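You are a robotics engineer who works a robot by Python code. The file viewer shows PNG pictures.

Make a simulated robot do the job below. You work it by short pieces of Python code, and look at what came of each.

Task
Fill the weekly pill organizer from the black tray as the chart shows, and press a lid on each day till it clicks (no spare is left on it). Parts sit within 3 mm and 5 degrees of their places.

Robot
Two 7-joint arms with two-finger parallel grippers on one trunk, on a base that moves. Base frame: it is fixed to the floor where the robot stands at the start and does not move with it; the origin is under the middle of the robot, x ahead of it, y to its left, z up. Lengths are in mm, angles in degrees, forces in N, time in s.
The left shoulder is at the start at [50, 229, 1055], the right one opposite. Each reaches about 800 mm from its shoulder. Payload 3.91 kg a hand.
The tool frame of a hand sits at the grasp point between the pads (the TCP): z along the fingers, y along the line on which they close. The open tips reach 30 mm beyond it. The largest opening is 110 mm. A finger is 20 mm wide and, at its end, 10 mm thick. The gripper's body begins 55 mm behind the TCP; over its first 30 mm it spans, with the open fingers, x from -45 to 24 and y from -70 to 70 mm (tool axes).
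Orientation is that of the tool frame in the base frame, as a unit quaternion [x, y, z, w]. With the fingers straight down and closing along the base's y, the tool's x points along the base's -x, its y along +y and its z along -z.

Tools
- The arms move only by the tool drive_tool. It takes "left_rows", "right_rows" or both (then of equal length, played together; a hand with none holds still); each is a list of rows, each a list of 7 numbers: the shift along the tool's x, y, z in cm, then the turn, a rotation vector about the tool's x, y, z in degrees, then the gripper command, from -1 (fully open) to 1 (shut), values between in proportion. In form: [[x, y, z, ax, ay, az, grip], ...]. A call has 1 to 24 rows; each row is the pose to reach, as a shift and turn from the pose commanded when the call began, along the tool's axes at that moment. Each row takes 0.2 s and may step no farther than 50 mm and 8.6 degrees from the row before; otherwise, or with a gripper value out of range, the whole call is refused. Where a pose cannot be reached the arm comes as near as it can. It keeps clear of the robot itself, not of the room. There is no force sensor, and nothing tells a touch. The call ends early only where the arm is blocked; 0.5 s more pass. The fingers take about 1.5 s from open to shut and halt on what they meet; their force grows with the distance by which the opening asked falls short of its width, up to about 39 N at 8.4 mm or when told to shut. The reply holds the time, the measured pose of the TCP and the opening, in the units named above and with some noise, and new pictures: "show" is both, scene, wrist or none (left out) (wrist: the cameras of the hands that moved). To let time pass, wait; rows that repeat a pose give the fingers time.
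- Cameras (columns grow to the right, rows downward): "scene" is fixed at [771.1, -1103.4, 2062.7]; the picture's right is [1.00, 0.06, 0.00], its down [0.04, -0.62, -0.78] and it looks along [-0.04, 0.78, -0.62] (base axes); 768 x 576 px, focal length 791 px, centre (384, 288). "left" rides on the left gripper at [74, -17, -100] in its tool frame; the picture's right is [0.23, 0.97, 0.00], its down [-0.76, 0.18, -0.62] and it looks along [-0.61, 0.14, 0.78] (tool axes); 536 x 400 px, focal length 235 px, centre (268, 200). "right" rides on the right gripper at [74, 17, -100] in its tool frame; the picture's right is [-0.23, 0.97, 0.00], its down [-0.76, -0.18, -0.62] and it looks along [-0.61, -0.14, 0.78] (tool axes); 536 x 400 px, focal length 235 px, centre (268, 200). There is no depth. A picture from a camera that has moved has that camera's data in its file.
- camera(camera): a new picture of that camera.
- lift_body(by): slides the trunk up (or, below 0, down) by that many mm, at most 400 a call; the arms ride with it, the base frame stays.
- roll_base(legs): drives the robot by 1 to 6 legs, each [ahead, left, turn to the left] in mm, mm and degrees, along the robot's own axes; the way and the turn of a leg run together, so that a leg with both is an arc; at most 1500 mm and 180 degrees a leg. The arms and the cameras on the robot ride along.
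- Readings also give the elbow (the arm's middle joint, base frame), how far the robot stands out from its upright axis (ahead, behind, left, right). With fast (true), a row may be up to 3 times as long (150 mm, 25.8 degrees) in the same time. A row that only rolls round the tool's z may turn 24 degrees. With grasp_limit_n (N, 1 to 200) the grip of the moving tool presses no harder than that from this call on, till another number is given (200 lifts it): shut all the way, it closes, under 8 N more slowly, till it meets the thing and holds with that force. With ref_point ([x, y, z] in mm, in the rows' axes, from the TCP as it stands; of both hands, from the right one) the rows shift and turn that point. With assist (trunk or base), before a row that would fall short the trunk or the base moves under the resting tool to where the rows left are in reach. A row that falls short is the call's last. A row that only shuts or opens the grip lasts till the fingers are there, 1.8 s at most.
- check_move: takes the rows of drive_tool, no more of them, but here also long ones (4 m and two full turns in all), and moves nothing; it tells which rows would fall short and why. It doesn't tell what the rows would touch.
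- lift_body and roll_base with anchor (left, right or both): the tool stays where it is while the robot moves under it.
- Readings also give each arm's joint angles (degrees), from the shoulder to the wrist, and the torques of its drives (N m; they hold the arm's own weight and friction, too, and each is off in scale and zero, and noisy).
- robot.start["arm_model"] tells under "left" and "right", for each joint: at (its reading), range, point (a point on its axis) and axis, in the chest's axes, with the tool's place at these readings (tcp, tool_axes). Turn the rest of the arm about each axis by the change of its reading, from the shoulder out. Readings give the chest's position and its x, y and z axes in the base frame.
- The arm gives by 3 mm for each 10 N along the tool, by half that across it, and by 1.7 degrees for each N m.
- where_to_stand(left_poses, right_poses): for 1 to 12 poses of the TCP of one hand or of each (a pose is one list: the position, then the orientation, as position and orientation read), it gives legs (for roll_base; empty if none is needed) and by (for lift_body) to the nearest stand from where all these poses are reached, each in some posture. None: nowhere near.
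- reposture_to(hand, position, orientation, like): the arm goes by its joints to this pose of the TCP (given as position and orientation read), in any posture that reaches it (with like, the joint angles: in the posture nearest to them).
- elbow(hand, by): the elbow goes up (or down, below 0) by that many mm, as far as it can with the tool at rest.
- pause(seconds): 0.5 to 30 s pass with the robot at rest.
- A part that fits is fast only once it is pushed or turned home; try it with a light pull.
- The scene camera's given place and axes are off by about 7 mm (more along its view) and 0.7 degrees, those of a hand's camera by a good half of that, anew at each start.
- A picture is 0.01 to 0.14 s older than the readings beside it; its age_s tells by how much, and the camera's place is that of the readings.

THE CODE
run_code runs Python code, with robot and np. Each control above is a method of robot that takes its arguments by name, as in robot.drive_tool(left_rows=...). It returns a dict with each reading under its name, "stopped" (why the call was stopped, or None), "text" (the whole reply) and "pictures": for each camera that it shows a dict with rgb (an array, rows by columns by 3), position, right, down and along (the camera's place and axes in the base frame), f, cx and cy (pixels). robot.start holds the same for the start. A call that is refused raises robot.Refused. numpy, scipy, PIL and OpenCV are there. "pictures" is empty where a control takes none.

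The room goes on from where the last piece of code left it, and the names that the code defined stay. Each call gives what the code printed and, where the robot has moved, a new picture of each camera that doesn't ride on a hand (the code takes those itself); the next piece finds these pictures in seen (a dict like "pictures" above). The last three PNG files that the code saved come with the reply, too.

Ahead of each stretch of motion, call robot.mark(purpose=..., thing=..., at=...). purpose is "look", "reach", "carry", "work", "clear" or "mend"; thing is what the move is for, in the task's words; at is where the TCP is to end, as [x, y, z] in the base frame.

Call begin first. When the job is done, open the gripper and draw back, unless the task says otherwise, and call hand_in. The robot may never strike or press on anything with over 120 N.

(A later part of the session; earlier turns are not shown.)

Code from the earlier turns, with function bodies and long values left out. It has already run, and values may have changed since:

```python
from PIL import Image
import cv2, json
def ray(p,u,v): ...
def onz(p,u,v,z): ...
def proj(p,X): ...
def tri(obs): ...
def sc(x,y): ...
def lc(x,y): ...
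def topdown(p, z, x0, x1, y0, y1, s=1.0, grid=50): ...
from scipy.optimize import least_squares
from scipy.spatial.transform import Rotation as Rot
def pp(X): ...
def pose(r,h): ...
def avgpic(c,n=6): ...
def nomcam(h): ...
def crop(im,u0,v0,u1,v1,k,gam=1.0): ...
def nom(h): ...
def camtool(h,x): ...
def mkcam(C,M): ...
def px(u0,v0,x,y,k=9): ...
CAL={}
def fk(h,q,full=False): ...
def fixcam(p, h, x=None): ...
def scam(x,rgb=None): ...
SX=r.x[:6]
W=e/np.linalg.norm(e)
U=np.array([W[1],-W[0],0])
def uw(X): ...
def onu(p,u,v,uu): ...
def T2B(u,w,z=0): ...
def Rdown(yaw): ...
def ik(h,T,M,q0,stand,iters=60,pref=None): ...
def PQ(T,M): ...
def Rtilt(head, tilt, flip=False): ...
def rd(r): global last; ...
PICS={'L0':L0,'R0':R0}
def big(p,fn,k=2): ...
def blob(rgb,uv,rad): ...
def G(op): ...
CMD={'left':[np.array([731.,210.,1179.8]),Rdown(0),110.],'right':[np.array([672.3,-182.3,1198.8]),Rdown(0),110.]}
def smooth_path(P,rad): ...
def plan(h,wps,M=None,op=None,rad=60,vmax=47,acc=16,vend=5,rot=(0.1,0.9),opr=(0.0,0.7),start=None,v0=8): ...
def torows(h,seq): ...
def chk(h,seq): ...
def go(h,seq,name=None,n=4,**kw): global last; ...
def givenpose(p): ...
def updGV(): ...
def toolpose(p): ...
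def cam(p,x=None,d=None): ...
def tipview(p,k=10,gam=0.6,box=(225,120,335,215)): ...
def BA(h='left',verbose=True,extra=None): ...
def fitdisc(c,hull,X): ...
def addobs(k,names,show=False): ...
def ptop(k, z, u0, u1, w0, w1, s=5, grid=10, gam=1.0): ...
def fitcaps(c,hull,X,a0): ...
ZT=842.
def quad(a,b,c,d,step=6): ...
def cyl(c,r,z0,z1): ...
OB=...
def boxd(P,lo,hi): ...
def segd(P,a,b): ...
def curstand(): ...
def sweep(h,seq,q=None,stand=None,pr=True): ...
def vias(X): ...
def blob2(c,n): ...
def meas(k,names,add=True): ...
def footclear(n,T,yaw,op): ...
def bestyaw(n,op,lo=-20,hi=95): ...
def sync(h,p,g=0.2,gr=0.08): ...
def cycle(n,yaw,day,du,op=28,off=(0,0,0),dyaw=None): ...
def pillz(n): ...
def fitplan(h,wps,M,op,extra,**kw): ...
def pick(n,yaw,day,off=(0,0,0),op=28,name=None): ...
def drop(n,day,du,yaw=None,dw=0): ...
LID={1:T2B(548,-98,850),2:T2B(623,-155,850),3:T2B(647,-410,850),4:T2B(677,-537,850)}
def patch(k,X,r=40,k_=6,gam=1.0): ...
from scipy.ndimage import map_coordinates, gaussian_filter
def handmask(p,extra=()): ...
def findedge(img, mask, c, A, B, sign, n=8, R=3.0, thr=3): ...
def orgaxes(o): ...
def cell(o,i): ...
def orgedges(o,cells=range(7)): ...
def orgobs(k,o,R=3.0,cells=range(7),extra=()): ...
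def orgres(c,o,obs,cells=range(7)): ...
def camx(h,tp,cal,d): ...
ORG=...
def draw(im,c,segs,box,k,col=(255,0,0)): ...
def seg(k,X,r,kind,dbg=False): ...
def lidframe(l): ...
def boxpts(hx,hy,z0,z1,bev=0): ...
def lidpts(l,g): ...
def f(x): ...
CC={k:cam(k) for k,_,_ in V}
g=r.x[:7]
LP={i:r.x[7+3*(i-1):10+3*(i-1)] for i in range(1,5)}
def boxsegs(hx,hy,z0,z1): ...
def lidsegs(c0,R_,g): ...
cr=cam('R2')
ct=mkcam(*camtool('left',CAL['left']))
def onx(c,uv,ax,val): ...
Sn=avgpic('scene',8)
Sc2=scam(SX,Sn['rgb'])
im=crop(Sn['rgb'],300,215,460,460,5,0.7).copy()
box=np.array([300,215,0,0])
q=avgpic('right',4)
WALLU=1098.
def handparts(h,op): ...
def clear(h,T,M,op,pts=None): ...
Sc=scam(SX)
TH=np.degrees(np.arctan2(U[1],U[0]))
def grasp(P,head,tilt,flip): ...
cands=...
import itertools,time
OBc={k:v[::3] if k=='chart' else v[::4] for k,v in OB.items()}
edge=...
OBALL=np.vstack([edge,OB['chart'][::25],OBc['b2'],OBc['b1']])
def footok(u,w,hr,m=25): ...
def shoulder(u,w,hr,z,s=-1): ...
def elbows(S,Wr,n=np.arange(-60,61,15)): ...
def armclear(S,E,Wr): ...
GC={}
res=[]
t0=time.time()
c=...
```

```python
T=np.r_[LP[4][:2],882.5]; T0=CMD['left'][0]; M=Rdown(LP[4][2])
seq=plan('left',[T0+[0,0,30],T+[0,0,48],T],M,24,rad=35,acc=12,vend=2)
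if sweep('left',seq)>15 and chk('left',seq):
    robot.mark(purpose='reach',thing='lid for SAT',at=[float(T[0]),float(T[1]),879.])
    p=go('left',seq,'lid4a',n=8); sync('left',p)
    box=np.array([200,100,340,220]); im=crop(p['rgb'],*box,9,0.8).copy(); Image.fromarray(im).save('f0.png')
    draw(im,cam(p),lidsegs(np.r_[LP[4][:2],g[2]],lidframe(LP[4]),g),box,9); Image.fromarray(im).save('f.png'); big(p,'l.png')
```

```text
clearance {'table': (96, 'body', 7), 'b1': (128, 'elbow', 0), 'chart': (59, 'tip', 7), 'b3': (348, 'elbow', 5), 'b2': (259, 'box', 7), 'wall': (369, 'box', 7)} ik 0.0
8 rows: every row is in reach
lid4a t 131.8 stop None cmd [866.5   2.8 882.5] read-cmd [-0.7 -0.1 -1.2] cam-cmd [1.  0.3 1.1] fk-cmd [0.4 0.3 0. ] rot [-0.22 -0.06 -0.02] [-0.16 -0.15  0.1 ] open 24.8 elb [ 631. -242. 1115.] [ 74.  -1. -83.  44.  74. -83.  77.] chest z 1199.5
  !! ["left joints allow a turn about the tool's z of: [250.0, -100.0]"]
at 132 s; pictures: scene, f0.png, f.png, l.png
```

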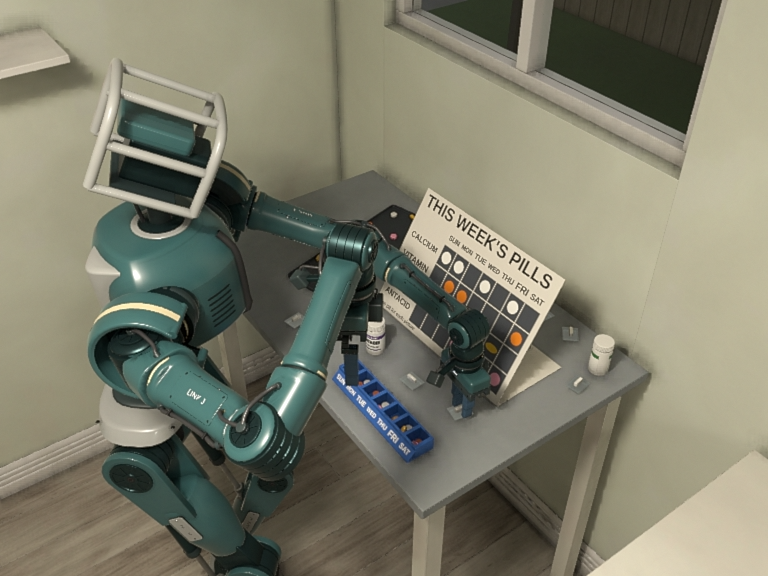

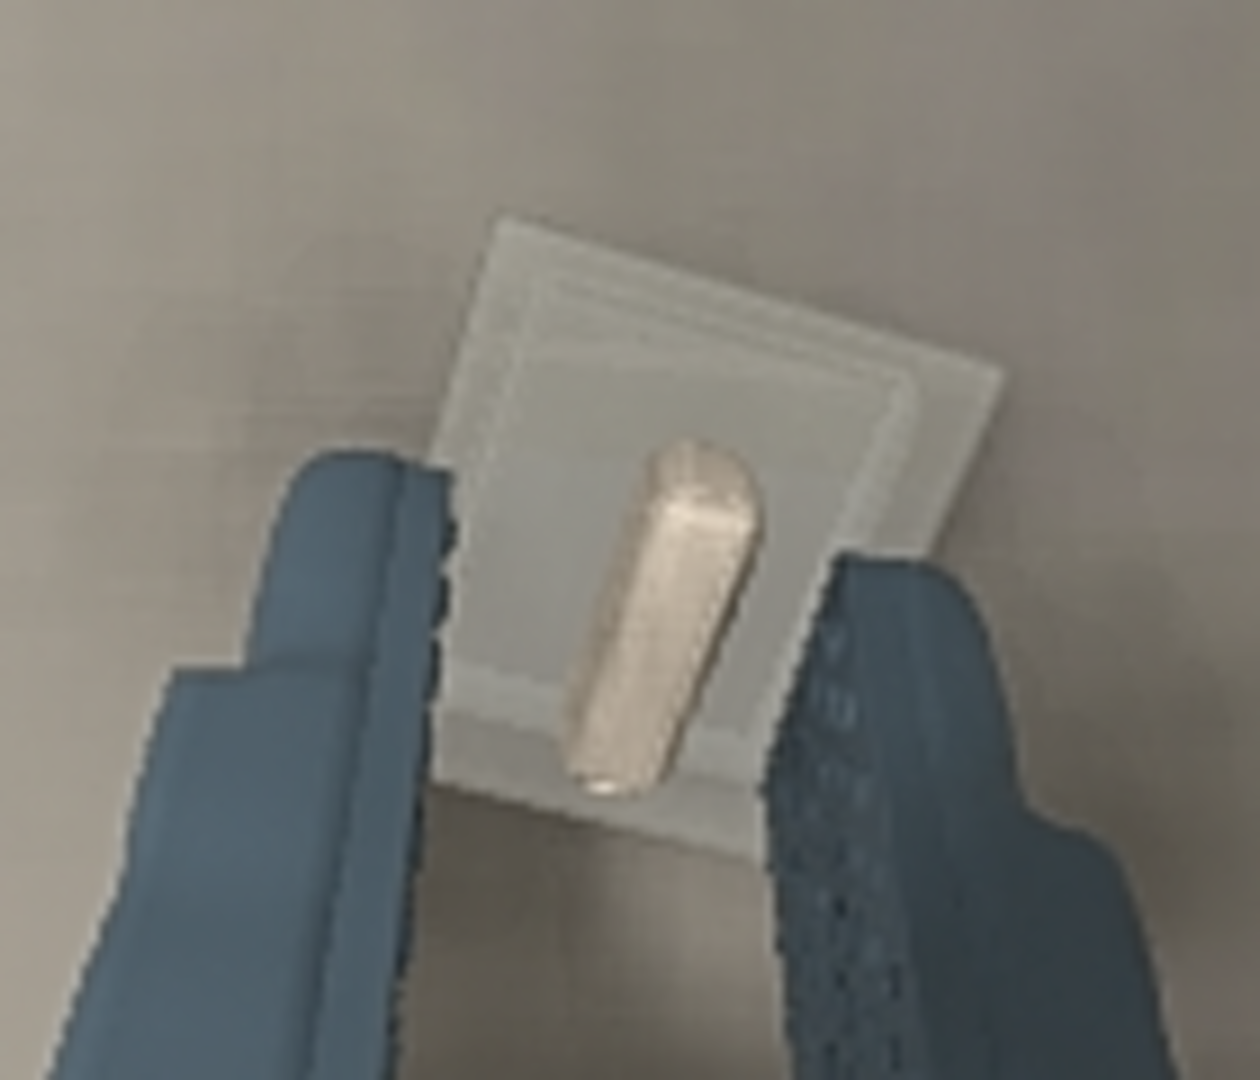

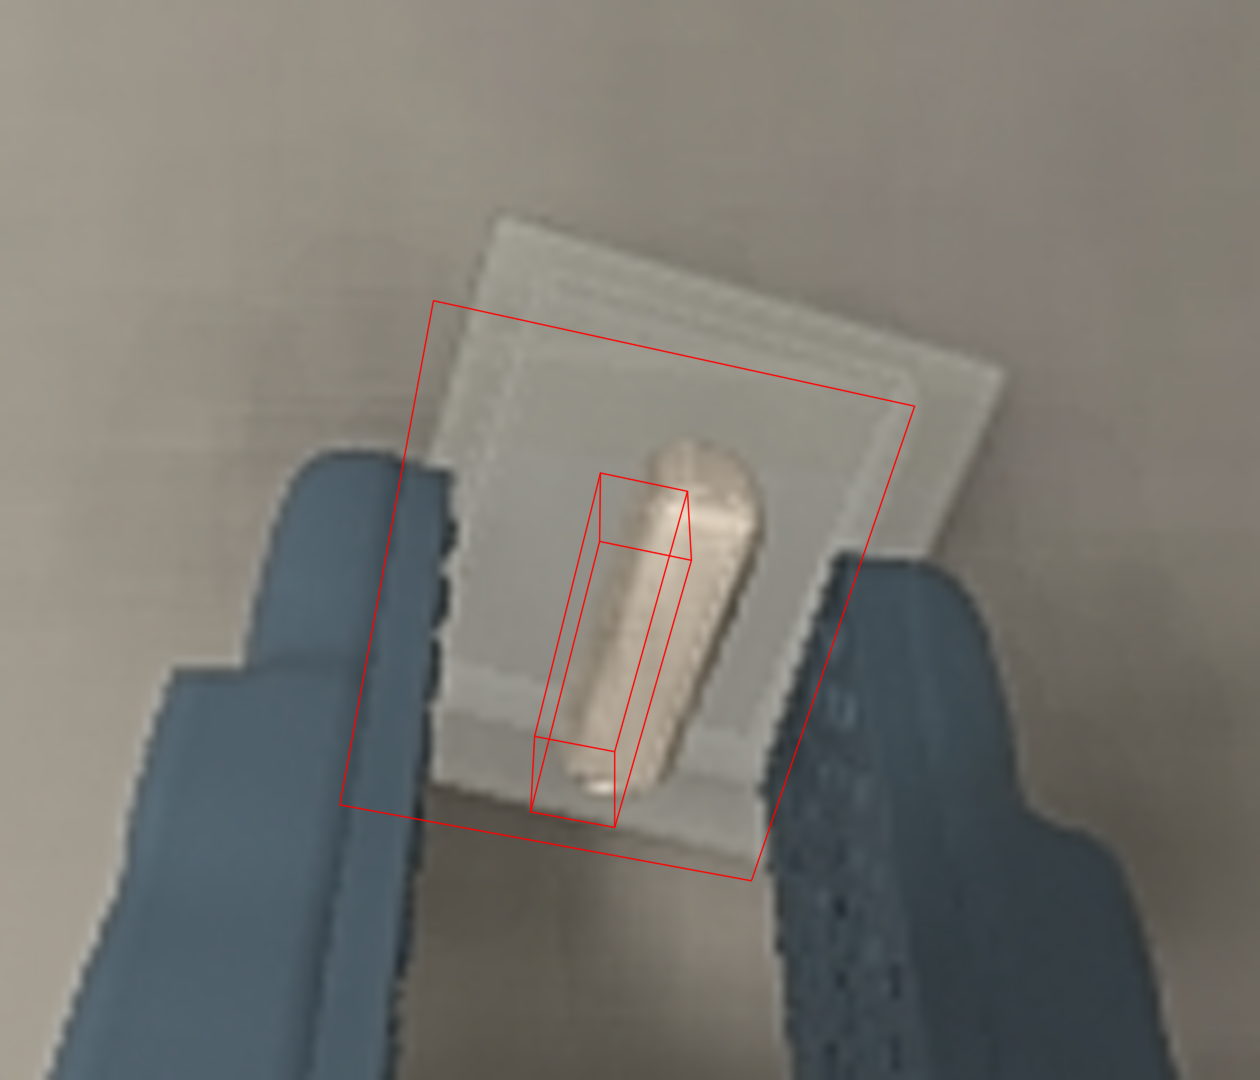

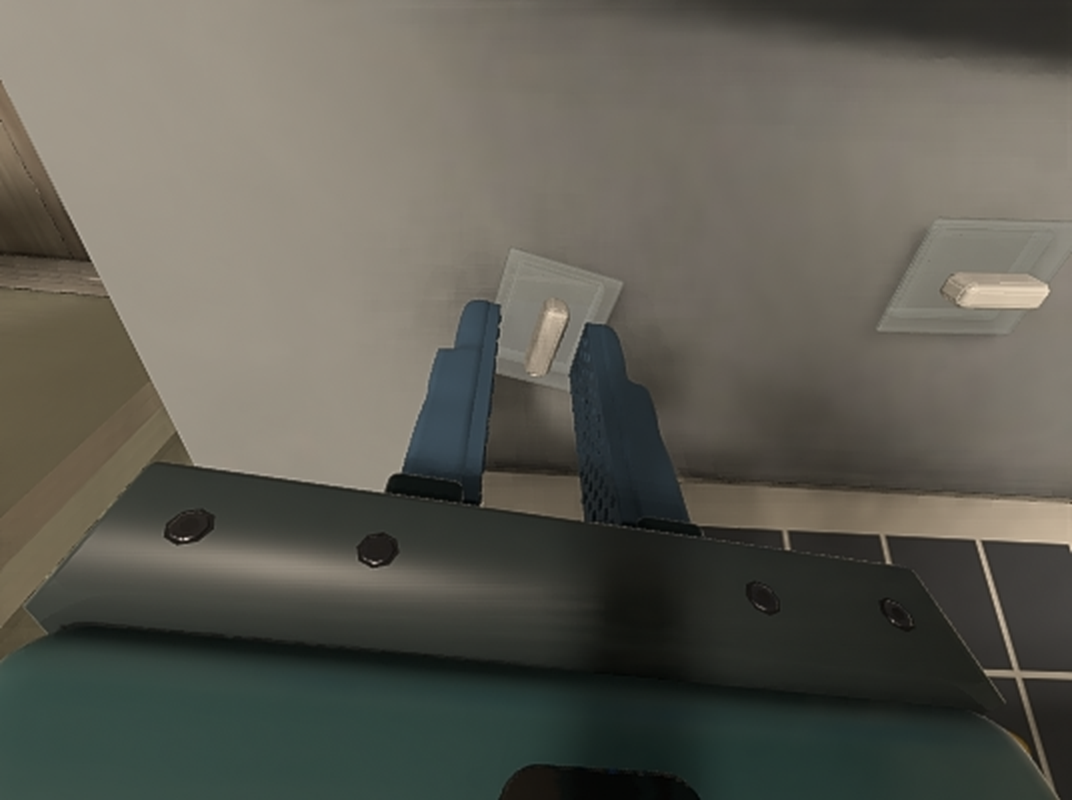

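```python
def chroma(rgb):
    a=rgb.astype(float); return gaussian_filter((a[...,0]-a[...,1])/(a.mean(2)+1)*600,0.5)
def plateedges(c0,R_,L,Wd,tp,camp):
    E=[]
    for ax,hl,ho in[(0,L/2,Wd/2),(1,Wd/2,L/2)]:
        for s in(-1,1):
            n=R_[:,ax]*s; t=R_[:,1-ax]; m=c0+n*hl
            z=-tp if (camp-m)@n>0 else 0
            E.append((m-t*ho+z*R_[:,2],m+t*ho+z*R_[:,2],n))
    return E
def plateobs(p,c,c0,R_,L,Wd,tp,R=3,img=None,thr=3):
    img=chroma(p['rgb']) if img is None else img; m=handmask(p)
    tb=proj(c,boxpts(12,4,0,12)@R_.T+c0); cv2.fillConvexPoly(m,cv2.convexHull(tb.round().astype(np.int32)),1); m=cv2.dilate(m,np.ones((2,2),np.uint8))
    return [(j,t,uv,nn) for j,(A,B,n) in enumerate(plateedges(c0,R_,L,Wd,tp,c['position'])) for t,uv,nn in findedge(img,m,c,A,B,n,n=10,R=R,thr=thr)]
def plateres(c,c0,R_,L,Wd,tp,obs):
    E=plateedges(c0,R_,L,Wd,tp,c['position']); X=np.array([E[j][0]+t*(E[j][1]-E[j][0]) for j,t,_,_ in obs])
    return ((proj(c,X)-np.array([q[2] for q in obs]))*np.array([q[3] for q in obs])).sum(1)
V=[('L0',1),('L1',1),('L0',2),('L1',2),('L6',2),('L7',2),('dropW3',2),('dropO5',2),('L6',3),('L7',3),('dropY4',3),('L2',3),('lid4a',3),('dropO3',3),('L2',4),('L6',4),('dropW3',4),('lid4a',4)]
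gg=np.array([43,36.5,847.3,2.]); 
c=cam('lid4a'); A=onz(c,*px(200,100,499,213,9),845.3);B=onz(c,*px(200,100,1006,371,9),845.3); e=(B-A)/np.linalg.norm(B-A); print(np.linalg.norm(B-A)); n_=np.array([e[1],-e[0],0])
LP[4]=np.r_[((A+B)/2+21.5*n_)[:2],np.degrees(np.arctan2(n_[1],n_[0]))]; print(LP[4])
KK=sorted({k for k,_ in V}); TP={k:toolpose(PICS[k]) for k in KK}
for R in(4,2.5,1.8):
    PO=[plateobs(PICS[k],cam(k),np.r_[LP[l][:2],gg[2]],lidframe(LP[l]),gg[0],gg[1],gg[3],R) for k,l in V]
    def f(x):
        out=[[(x[3]-2)/.2],x[16:19]/0.8,x[19:22]/.1]
        for (k,l),o in zip(V,PO):
            if not o: continue
            lp=x[4+3*(l-1):7+3*(l-1)]; c=camx('left',TP[k],CAL['left'],x[16:22]) if k=='lid4a' else CC[k]
            out.append(plateres(c,np.r_[lp[:2],x[2]],lidframe(lp),x[0],x[1],x[3],o)/0.6)
        return np.concatenate(out)
    CC={k:cam(k) for k in KK}
    r=least_squares(f,np.r_[gg,np.concatenate([LP[i] for i in range(1,5)]),np.zeros(6)],loss='cauchy',f_scale=0.8); gg=r.x[:4]; LP={i:r.x[4+3*(i-1):7+3*(i-1)] for i in range(1,5)}; PICS['lid4a']['d']=r.x[16:22]
    print(gg.round(2),{i:LP[i].round(1) for i in LP},r.x[16:].round(2),np.median(np.abs(r.fun)).round(2))
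g=np.array([gg[0],gg[1],gg[2],gg[3],23,6.5,11])
tiles=[]
for k,l in [V[i] for i in(0,2,4,7,8,10,11,12,13,14,15,17)]:
    c=cam(k); u,v=proj(c,LID[l]).astype(int); t=patch(k,LID[l],45,4); box=np.array([u-45,v-45,0,0])
    draw(t,c,lidsegs(np.r_[LP[l][:2],g[2]],lidframe(LP[l]),g),box,4); tiles.append(t)
Image.fromarray(np.vstack([np.hstack(tiles[i:i+4]) for i in(0,4,8)])).save('t.png')
```

```text
35.409776954325
[862.80385137   4.0088726   26.74787779]
[ 42.84  35.04 847.05   2.1 ] {1: array([489.7, 265.3,  49.2]), 2: array([585.2, 269.6,  -6.6]), 3: array([763.2,  84.4, -47. ]), 4: array([864.7,   3.4,  27.2])} [ 1.88 -0.53  0.34  0.01  0.03  0.01] 0.4
[ 42.78  34.98 847.07   2.16] {1: array([489.7, 265.3,  49.3]), 2: array([585.2, 269.6,  -6.6]), 3: array([763.1,  84.4, -47.1]), 4: array([864.7,   3.4,  27.1])} [ 1.87 -0.49  0.3   0.01  0.02  0.  ] 0.36
[ 42.8   35.03 847.03   2.14] {1: array([489.7, 265.3,  49.4]), 2: array([585.2, 269.7,  -6.7]), 3: array([763.2,  84.4, -47.1]), 4: array([864.7,   3.3,  27.3])} [ 1.94 -0.6   0.34  0.01  0.03 -0.01] 0.36
at 132 s; pictures: t.png
```

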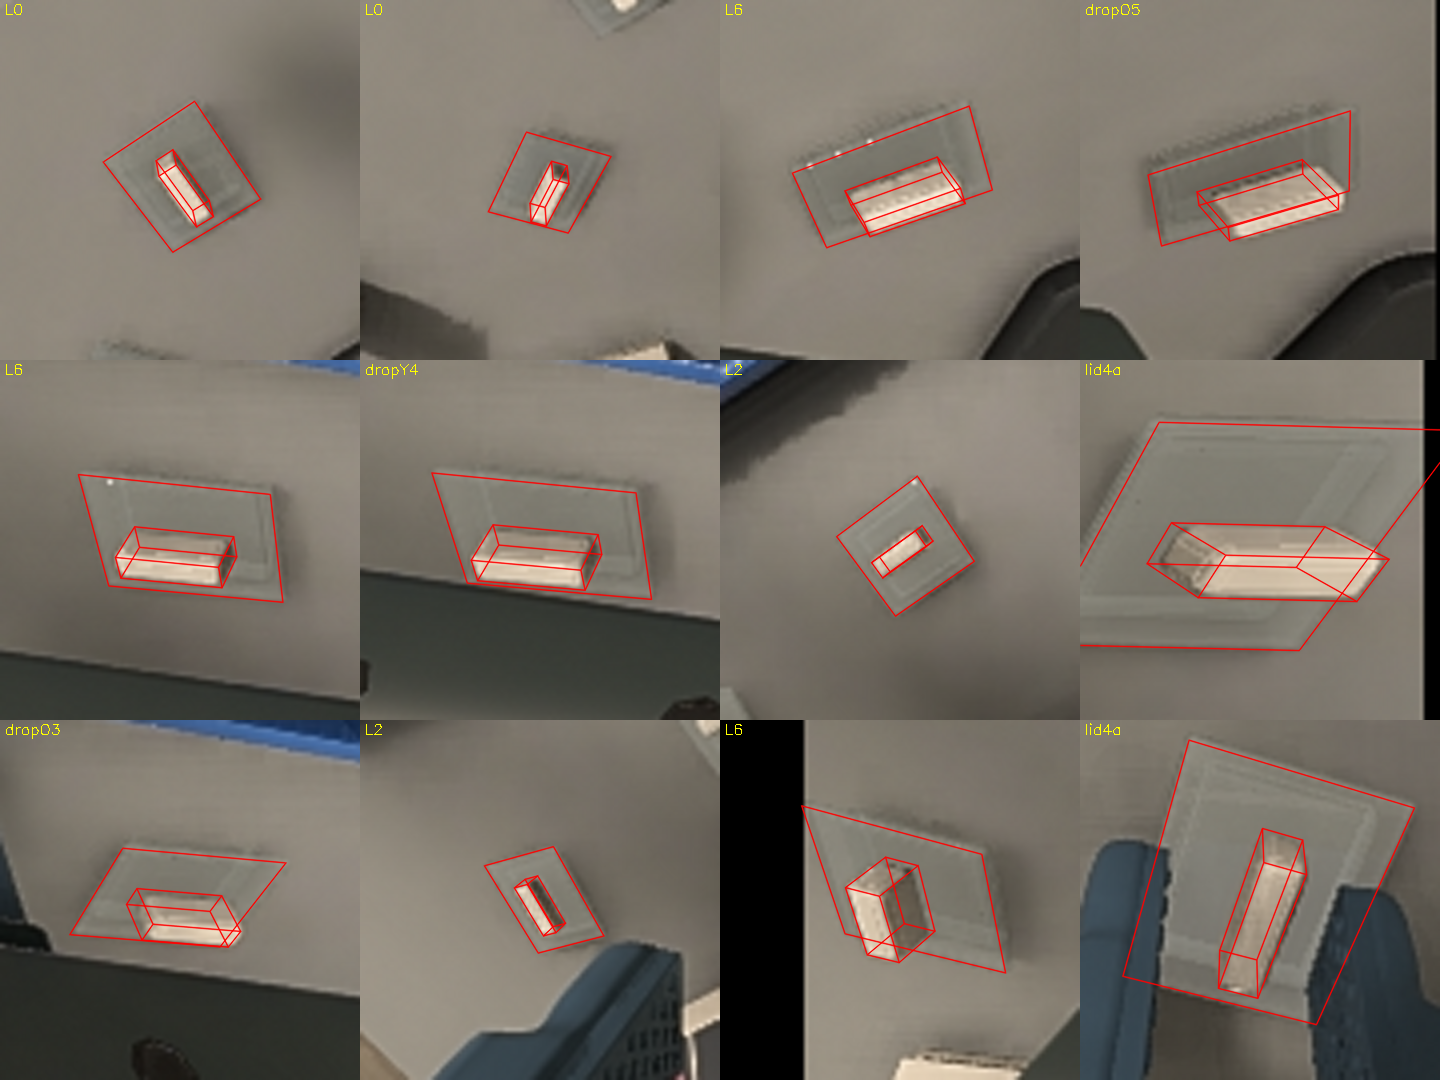

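```python
def truesync(h,p):
    c=cam(p); CMD[h][0]=c['T'].copy(); 
    CMD[h][1]=Rot.from_rotvec(0.5*Rot.from_matrix(c['Rt']@CMD[h][1].T).as_rotvec()).as_matrix()@CMD[h][1]
truesync('left',PICS['lid4a'])
T=np.r_[LP[4][:2],878.2]; M=Rdown(LP[4][2]); T0=CMD['left'][0]
seq=[[(T+T0)/2,M,24],[T,M,24],[T,M,24],[T,M,0]]
p=go('left',seq,'lid4b',n=8,grasp_limit_n=25); print(p['r']['left_joint torques'])
def inhand(p,init=None,show=None,Rs=(4,2.5,1.8),free=(1,1,1,1,1,1),img=None):
    # lid pose in the tool frame: x,y,z of plate top centre, rotvec deg; init = (c0,R)
    h=p['h']; ct=mkcam(*camtool(h,CAL[h])); c00,R0_=init if init else (np.array([0,0,31.2]),np.diag([-1.,1,-1]))
    sig=np.array([5,1.5,1.0,1.5,2.0,3.0]); x=np.zeros(6)
    def ps(x): return c00+x[:3],Rot.from_rotvec(np.radians(x[3:])).as_matrix()@R0_
    for R in Rs:
        o=plateobs(p,ct,*ps(x),gg[0],gg[1],gg[3],R,img=img)
        r=least_squares(lambda x:np.r_[plateres(ct,*ps(x),gg[0],gg[1],gg[3],o)/0.35,x/sig],x,loss='cauchy',f_scale=1.5); x=r.x
    print('in hand',ps(x)[0].round(2),x[3:].round(1),'n',np.bincount([q[0] for q in o],minlength=4),'med',np.median(np.abs(r.fun)).round(2))
    if show:
        box=np.array([200,100,340,220]); im=crop(p['rgb'],*box,7,0.8).copy(); draw(im,ct,lidsegs(*ps(x),g),box,7)
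        for _,_,uv,_ in o: cv2.circle(im,tuple(((uv-box[:2]+.5)*7).astype(int)),2,(0,255,0),-1)
        Image.fromarray(im).save(show)
    return ps(x)
HL=inhand(p,show='f.png')
```

```text
lid4b t 133.6 stop None cmd [864.7   3.3 878.2] read-cmd [-2.2 -0.3  1.3] cam-cmd [-1.9  1.2  0.6] fk-cmd [-1.3  0.3  0.3] rot [ 0.22  0.05 -0.08] [ 0.11 -0.03  0.01] open 7.1 elb [ 629. -242. 1108.] [ 73.  -1. -84.  45.  73. -83.  73.] chest z 1199.5
  !! ["left joints allow a turn about the tool's z of: [240.0, -100.0]"]
[15.05, -1.36, 4.3, 1.18, -0.05, -0.03, -0.01]
in hand [ 0.49  0.11 30.96] [0.5 0.5 0.5] n [10  0  5  2] med 0.31
at 134 s; pictures: scene, f.png
```

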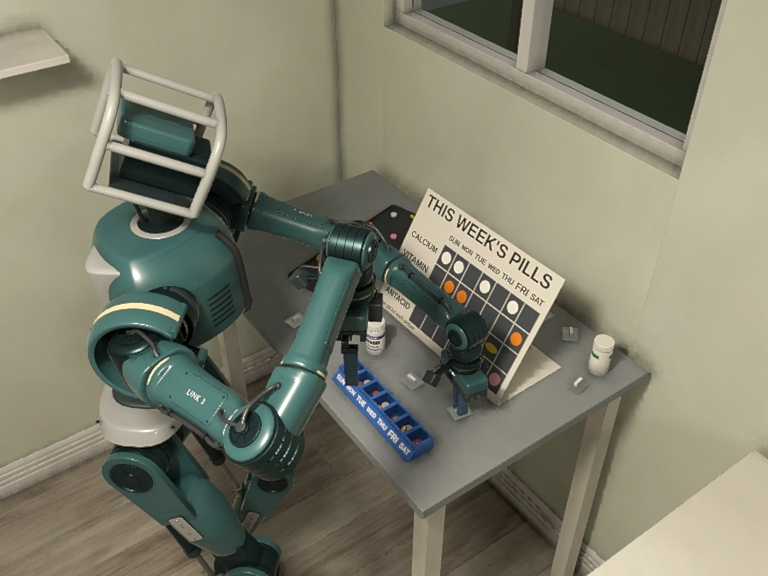

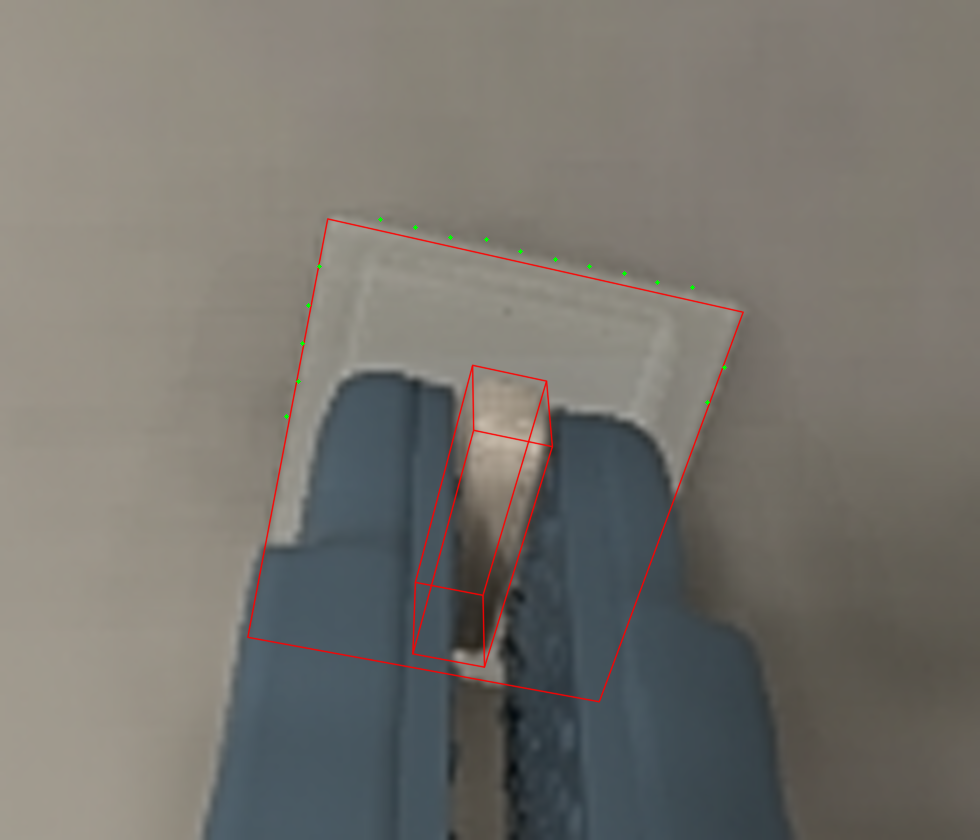

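```python
def orgloc(p,HL=None,fitorg=False):
    # hand pose relative to the organizer model from the rim edges
    h=p['h']; tp=toolpose(p); d=np.zeros(6); ex=[boxpts(25,21,-7,1)@HL[1].T+HL[0]] if HL else []
    cells=[i for i in range(7) if i not in LIDDED]
    for R in(5,2.5,1.8):
        p['d']=d; o=orgobs(p,ORG,R,cells,ex); o2=outerobs(p,R,ex)
        def f(d):
            c=camx(h,tp,CAL[h],d); return np.r_[orgres(c,ORG,o,cells)/0.4 if o else [],outerres(c,o2)/0.5 if o2 else [],d/[1.5,1.5,1.0,.15,.15,.3]]
        r=least_squares(f,d,loss='soft_l1'); d=r.x
    p['d']=d; print('rim fit d',d.round(2),'n',len(o),len(o2),'med',np.median(np.abs(r.fun)).round(2)); return cam(p)
def outerobs(p,R,ex): return []
LIDDED=set()
def seatpose(i,HL,flip=False):
    # tool pose that seats the held lid on cell i
    Rl=lidframe([0,0,ORG[2]+(180 if flip else 0)]); M=Rl@HL[1].T; return cell(ORG,i)+[0,0,gg[3]]-M@HL[0],M
HL=(HL[0],np.diag([-1.,1,-1]))
T,M=seatpose(6,HL); T0=CMD['left'][0]; Th=T+[0,0,10]
seq=plan('left',[T0+[0,0,62],Th+[0,0,26],Th],M,None,rad=35,acc=12,vend=2)
if sweep('left',seq)>15 and chk('left',seq):
    robot.mark(purpose='carry',thing='lid onto SAT',at=[float(v) for v in T])
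    p=go('left',seq,'lid4c',n=8); print(p['r']['left_joint torques'])
    c=orgloc(p,HL); print('true tool - seat',(c['T']-T).round(2),np.degrees(Rot.from_matrix(c['Rt']@M.T).as_rotvec()).round(2))
    box=np.array([180,80,400,230]); im=crop(p['rgb'],*box,6,0.8).copy(); ct=mkcam(*camtool('left',CAL['left']))
    Image.fromarray(im).save('f0.png'); draw(im,ct,lidsegs(*HL,g)[12:],box,6); draw(im,c,[e[:2] for e in orgedges(ORG)],box,6,(0,255,0)); Image.fromarray(im).save('f.png')
```

```text
clearance {'chart': (59, 'tip', 0), 'table': (97, 'body', 0), 'b1': (130, 'elbow', 0), 'b2': (262, 'box', 0), 'b3': (347, 'elbow', 1), 'wall': (368, 'box', 0)} ik 0.0
8 rows: every row is in reach
lid4c t 135.6 stop None cmd [778.9 -86.4 913.8] read-cmd [-1.4 -0.4 -1.1] cam-cmd [-1.9  1.8 -0.6] fk-cmd [-2.2 -1.  -0.6] rot [ 0.11  0.04 -0.01] [ 0.14 -0.01 -0.02] open 7.1 elb [ 612. -258. 1118.] [ 74.  -5. -84.  63.  72. -89. 105.] chest z 1199.5
  !! ["left joints allow a turn about the tool's z of: [270.0, -70.0]"]
[14.47, -1.98, 6.03, 0.94, -0.1, 0.1, -0.06]
rim fit d [0.17 0.27 0.52 0.   0.01 0.01] n 115 0 med 0.24
true tool - seat [-2.17  0.74  9.83] [ 0.12  0.01 -0.08]
at 136 s; pictures: scene, f0.png, f.png
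```

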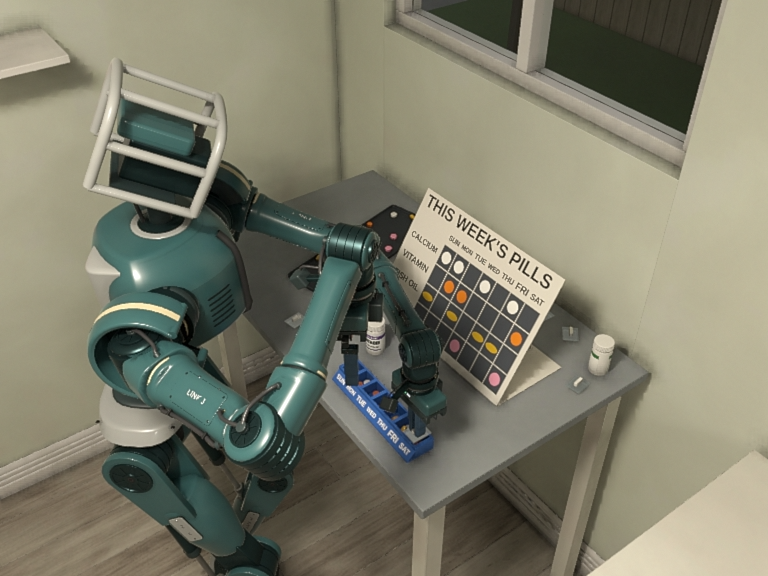

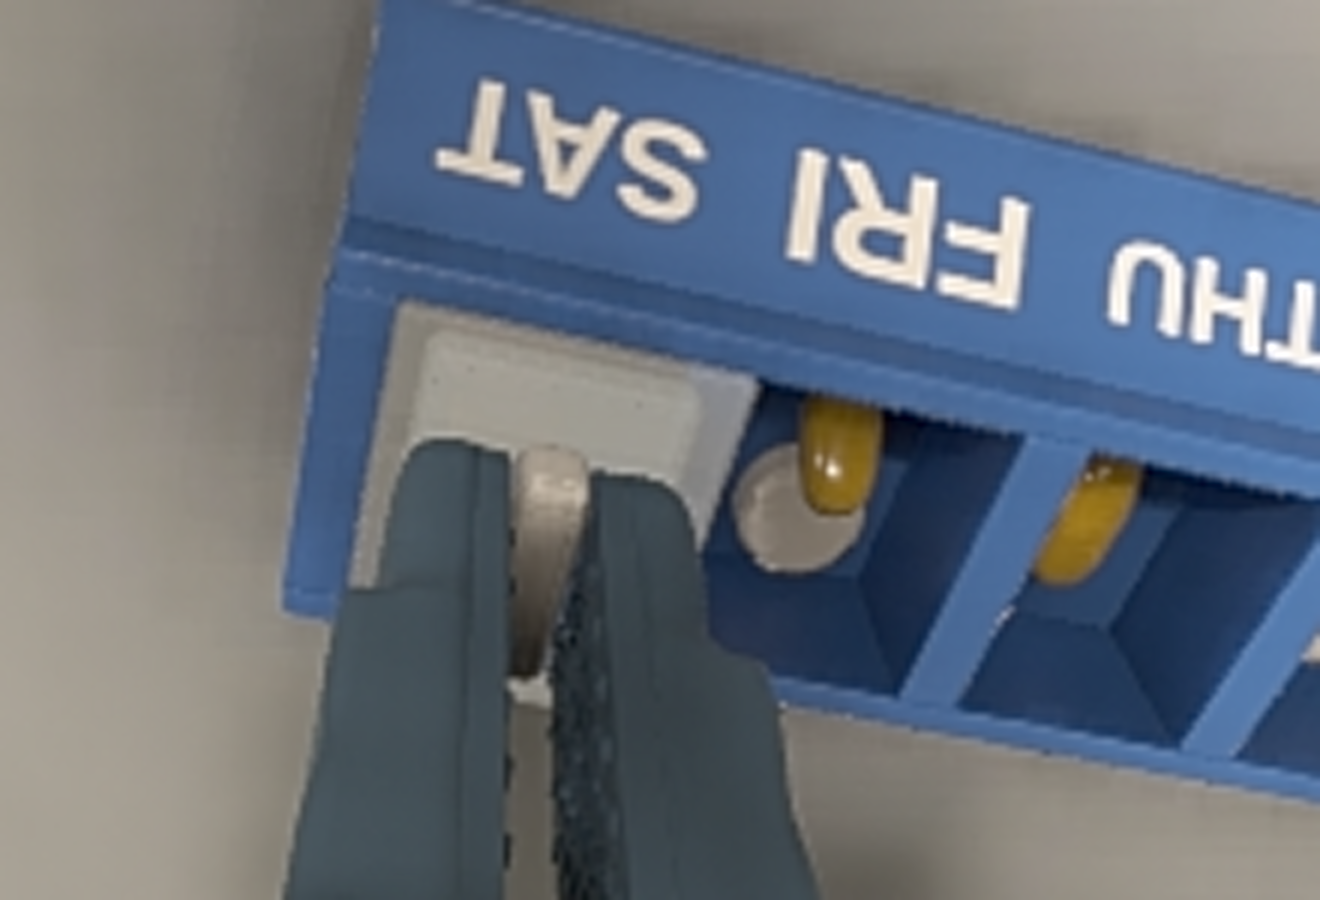

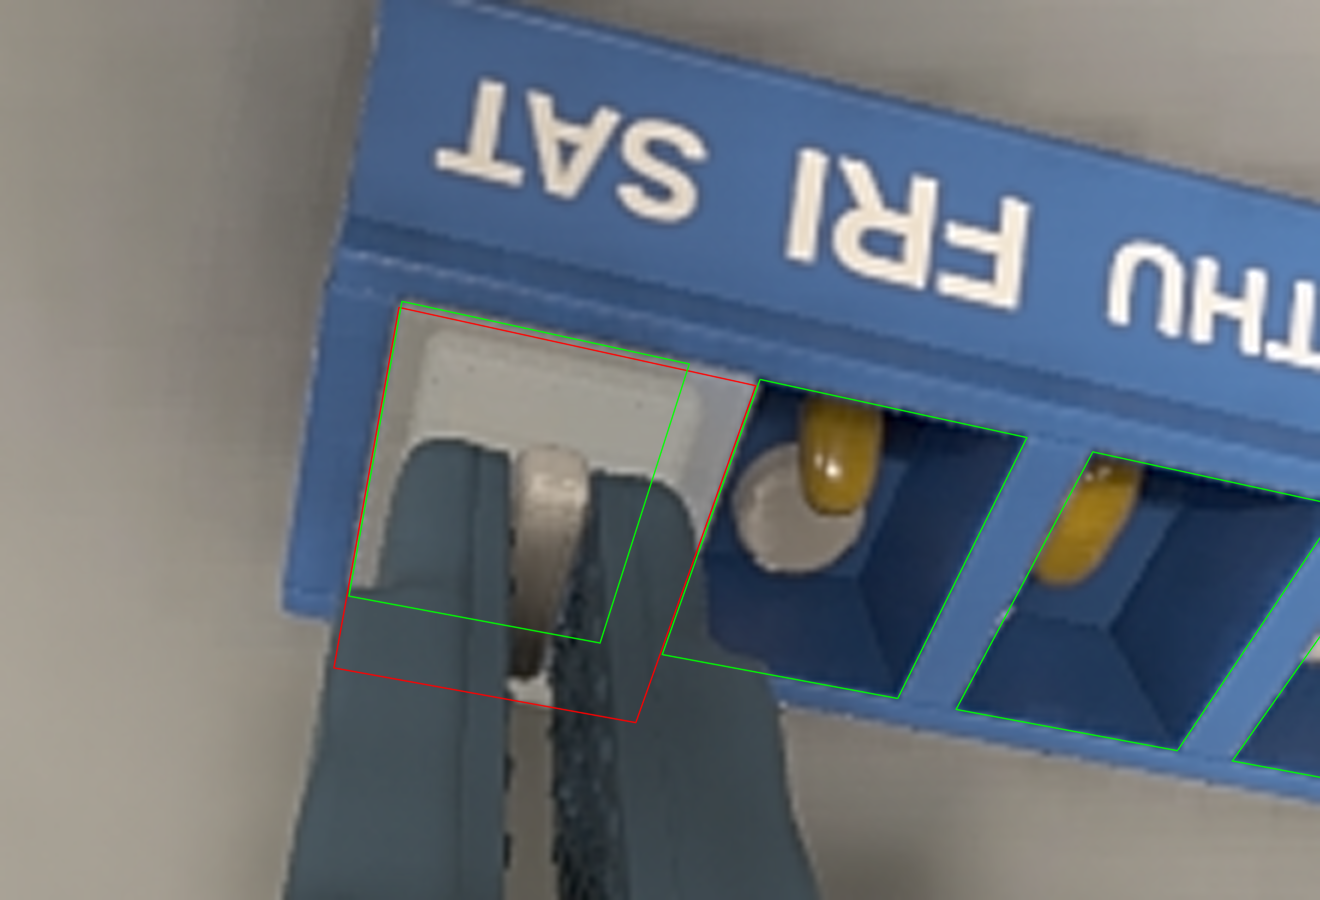

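```python
truesync('left',p)
T0=CMD['left'][0]
seq=[[T+[0,0,7.5],M,0],[T+[0,0,5],M,0],[T+[0,0,2.5],M,0],[T+[0,0,0],M,0]]
def lidview(p,HL,T,M,fn='f.png',k=6,box=(180,80,400,230)):
    h=p['h']; c=orgloc(p,HL); lc0=c['T']+c['Rt']@HL[0]-(T+M@HL[0]); eu,ew=orgaxes(ORG)
    print('lid - seat (u,w,z)',np.round([lc0@eu,lc0@ew,lc0[2]],2),'rot',np.degrees(Rot.from_matrix(c['Rt']@M.T).as_rotvec()).round(2),'torq',p['r'][h+'_joint torques'])
    box=np.array(box); im=crop(p['rgb'],*box,k,0.8).copy(); ct=mkcam(*camtool(h,CAL[h]))
    draw(im,ct,lidsegs(*HL,g)[12:],box,k); draw(im,c,[e[:2] for e in orgedges(ORG,[i for i in range(7) if i not in LIDDED])],box,k,(0,255,0)); Image.fromarray(im).save(fn); return c
p=go('left',seq,'lid4d',n=8); LIDDED.add(6); c=lidview(p,HL,T,M)
```

```text
lid4d t 136.5 stop None cmd [778.9 -86.4 903.8] read-cmd [-0.4 -0.3  2.3] cam-cmd [-0.1 -0.8  3. ] fk-cmd [-0.2 -1.5  2.4] rot [ 0.11  0.04 -0.16] [ 0.06  0.02 -0.  ] open 7.1 elb [ 607. -261. 1114.] [ 73.  -6. -84.  61.  72. -88. 104.] chest z 1199.3
  !! ["left joints allow a turn about the tool's z of: [270.0, -70.0]"]
rim fit d [ 0.81  0.2   0.53  0.    0.07 -0.04] n 108 0 med 0.27
lid - seat (u,w,z) [-0.45 -0.33  3.36] rot [ 0.09  0.08 -0.2 ] torq [12.43, -1.28, 4.72, 0.41, -0.47, 0.5, -0.09]
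at 137 s; pictures: scene, f.png
```

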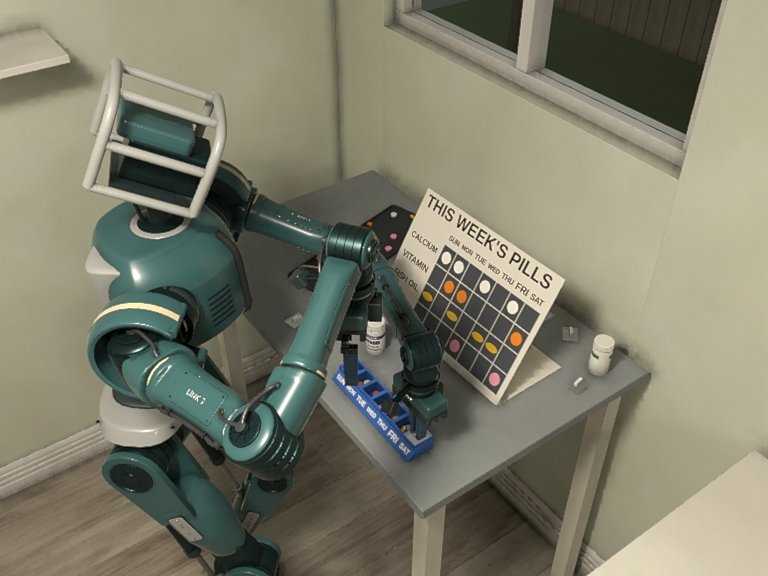

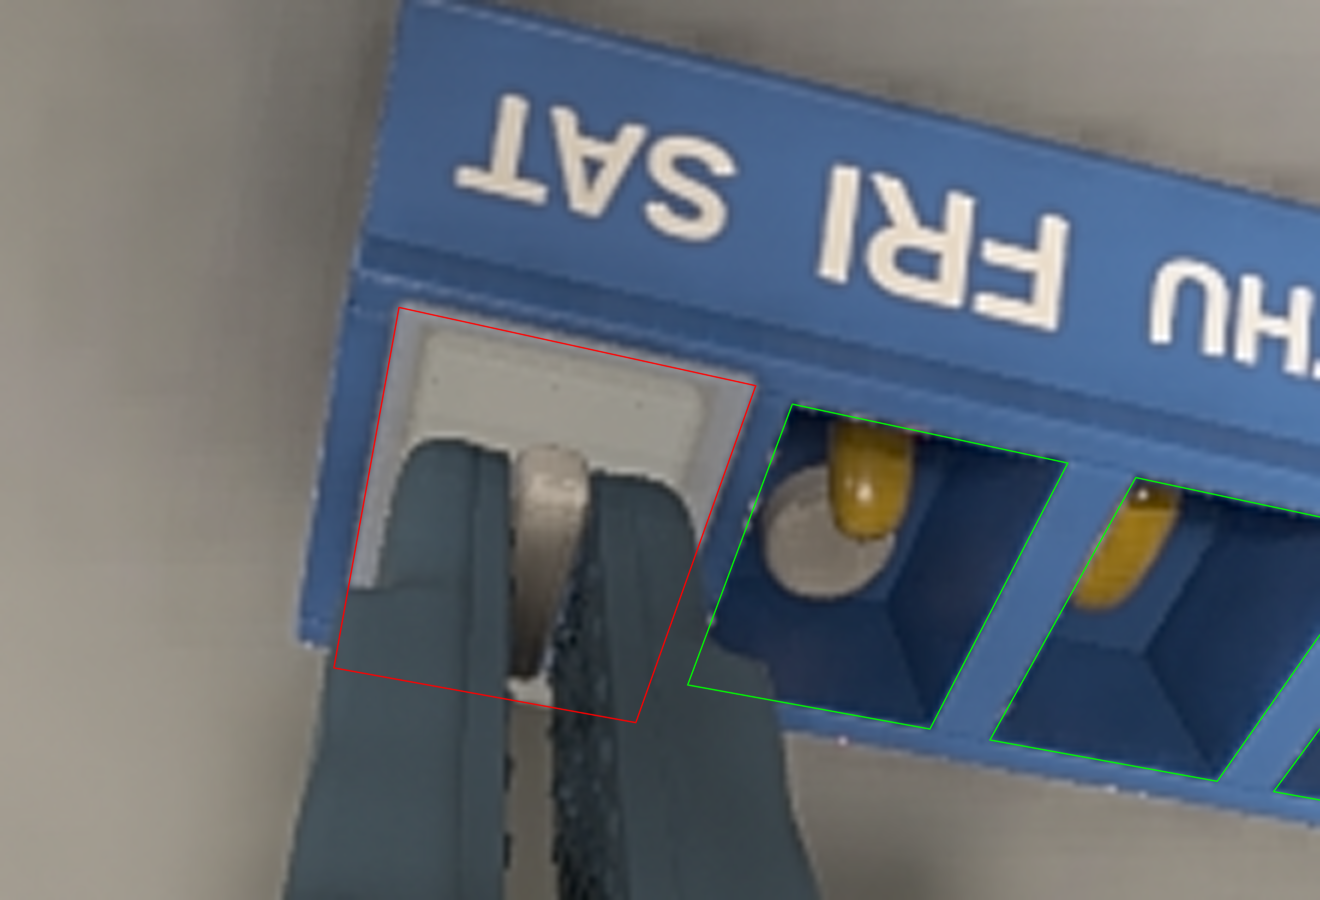

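```python
eu,ew=orgaxes(ORG); Tc=T+0.3*eu+0.2*ew
robot.mark(purpose='work',thing='press the lid on SAT',at=[float(v) for v in T])
seq=[[Tc+[0,0,-z],M,0] for z in(1.5,3,4.5,6)]
p=go('left',seq,'lid4e',n=8); c=lidview(p,HL,T,M)
```

```text
lid4e t 137.5 stop None cmd [779.  -86.1 897.8] read-cmd [-0.1 -1.3  8.8] cam-cmd [ 2.4 -0.5  8.2] fk-cmd [-1.1 -0.6  7.3] rot [ 0.    0.   -0.27] [ 0.03 -0.03 -0.12] open 7.1 elb [ 610. -261. 1113.] [ 73.  -6. -84.  60.  72. -88. 104.] chest z 1199.5
  !! ["left joints allow a turn about the tool's z of: [270.0, -70.0]"]
rim fit d [-1.04 -0.02 -0.3   0.    0.06 -0.01] n 107 0 med 0.25
lid - seat (u,w,z) [-0.91 -0.37  2.36] rot [ 0.02  0.03 -0.28] torq [8.21, 0.23, 2.35, -1.33, -0.92, 0.86, -0.08]
at 138 s; pictures: scene, f.png
```

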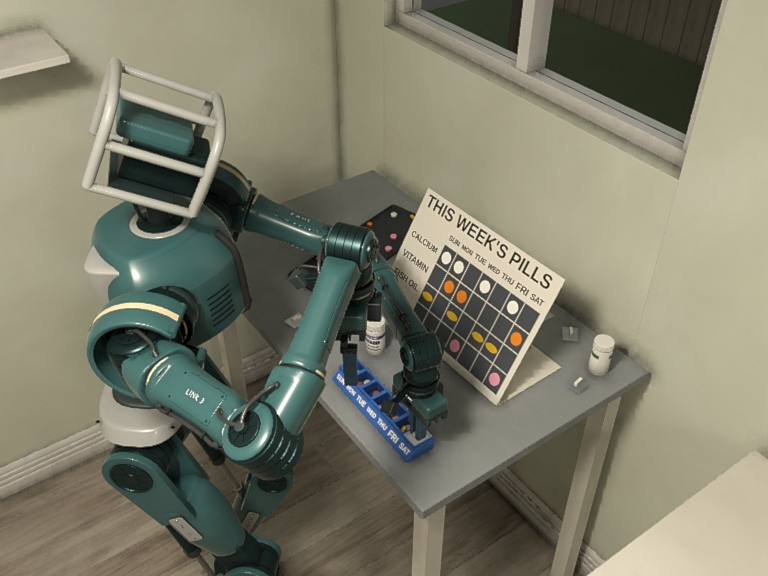

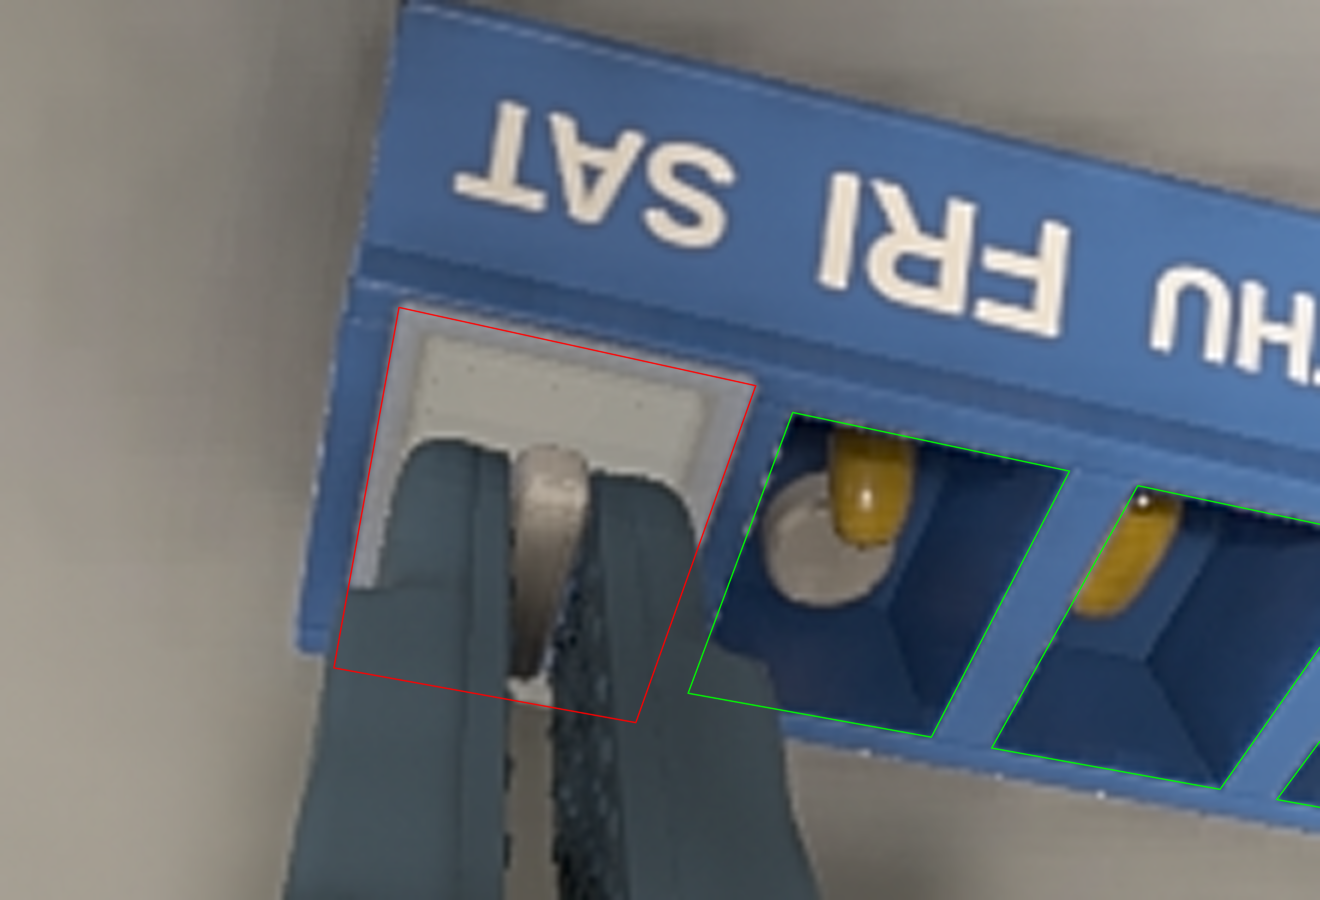

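```python
def force(p,p0):
    h=p['h']; r=p['r']; q=r[h+'_joint angles']; ch=np.array(r['chest axes']).T
    t,m,pts,axs=fk(h,q,True); tip=t+30*m[:,2]; J=np.vstack([np.cross(axs,(tip-pts)/1000).T,axs.T])
    dt=np.array(r[h+'_joint torques'])-p0['r'][h+'_joint torques']; w=np.array([.5,.5,.4,.3,.08,.08,.05])
    A=np.vstack([J.T/w[:,None],np.diag([0,0,0,1/.15,1/.15,1/.1])]); x=np.linalg.lstsq(A,np.r_[dt/w,np.zeros(6)],rcond=None)[0]
    F=ch@x[:3]; print('force on the thing (u,w,z)',np.round([F@U,F@W,F[2]],1),'moment',(ch@x[3:]).round(2)); return F
for k in['lid4d','lid4e']: force(PICS[k],PICS['lid4c'])
print([PICS[k]['r']['left_joint torques'] for k in['dropO3','dropP3','lid4c']])
a=[crop(PICS[k]['rgb'],232,122,318,170,14,0.8) for k in['lid4d','lid4e']]
Image.fromarray(np.vstack(a)).save('f.png')
```

```text
force on the thing (u,w,z) [ 0.8 -2.  -6.1] moment [ 0.01 -0.06 -0.03]
force on the thing (u,w,z) [  2.6  -4.2 -17.4] moment [ 0.   -0.02 -0.02]
[[15.23, -0.53, 6.09, 0.84, -0.04, 0.0, -0.08], [15.13, -1.15, 6.03, 1.26, 0.06, -0.03, -0.09], [14.47, -1.98, 6.03, 0.94, -0.1, 0.1, -0.06]]
at 138 s; pictures: f.png
```

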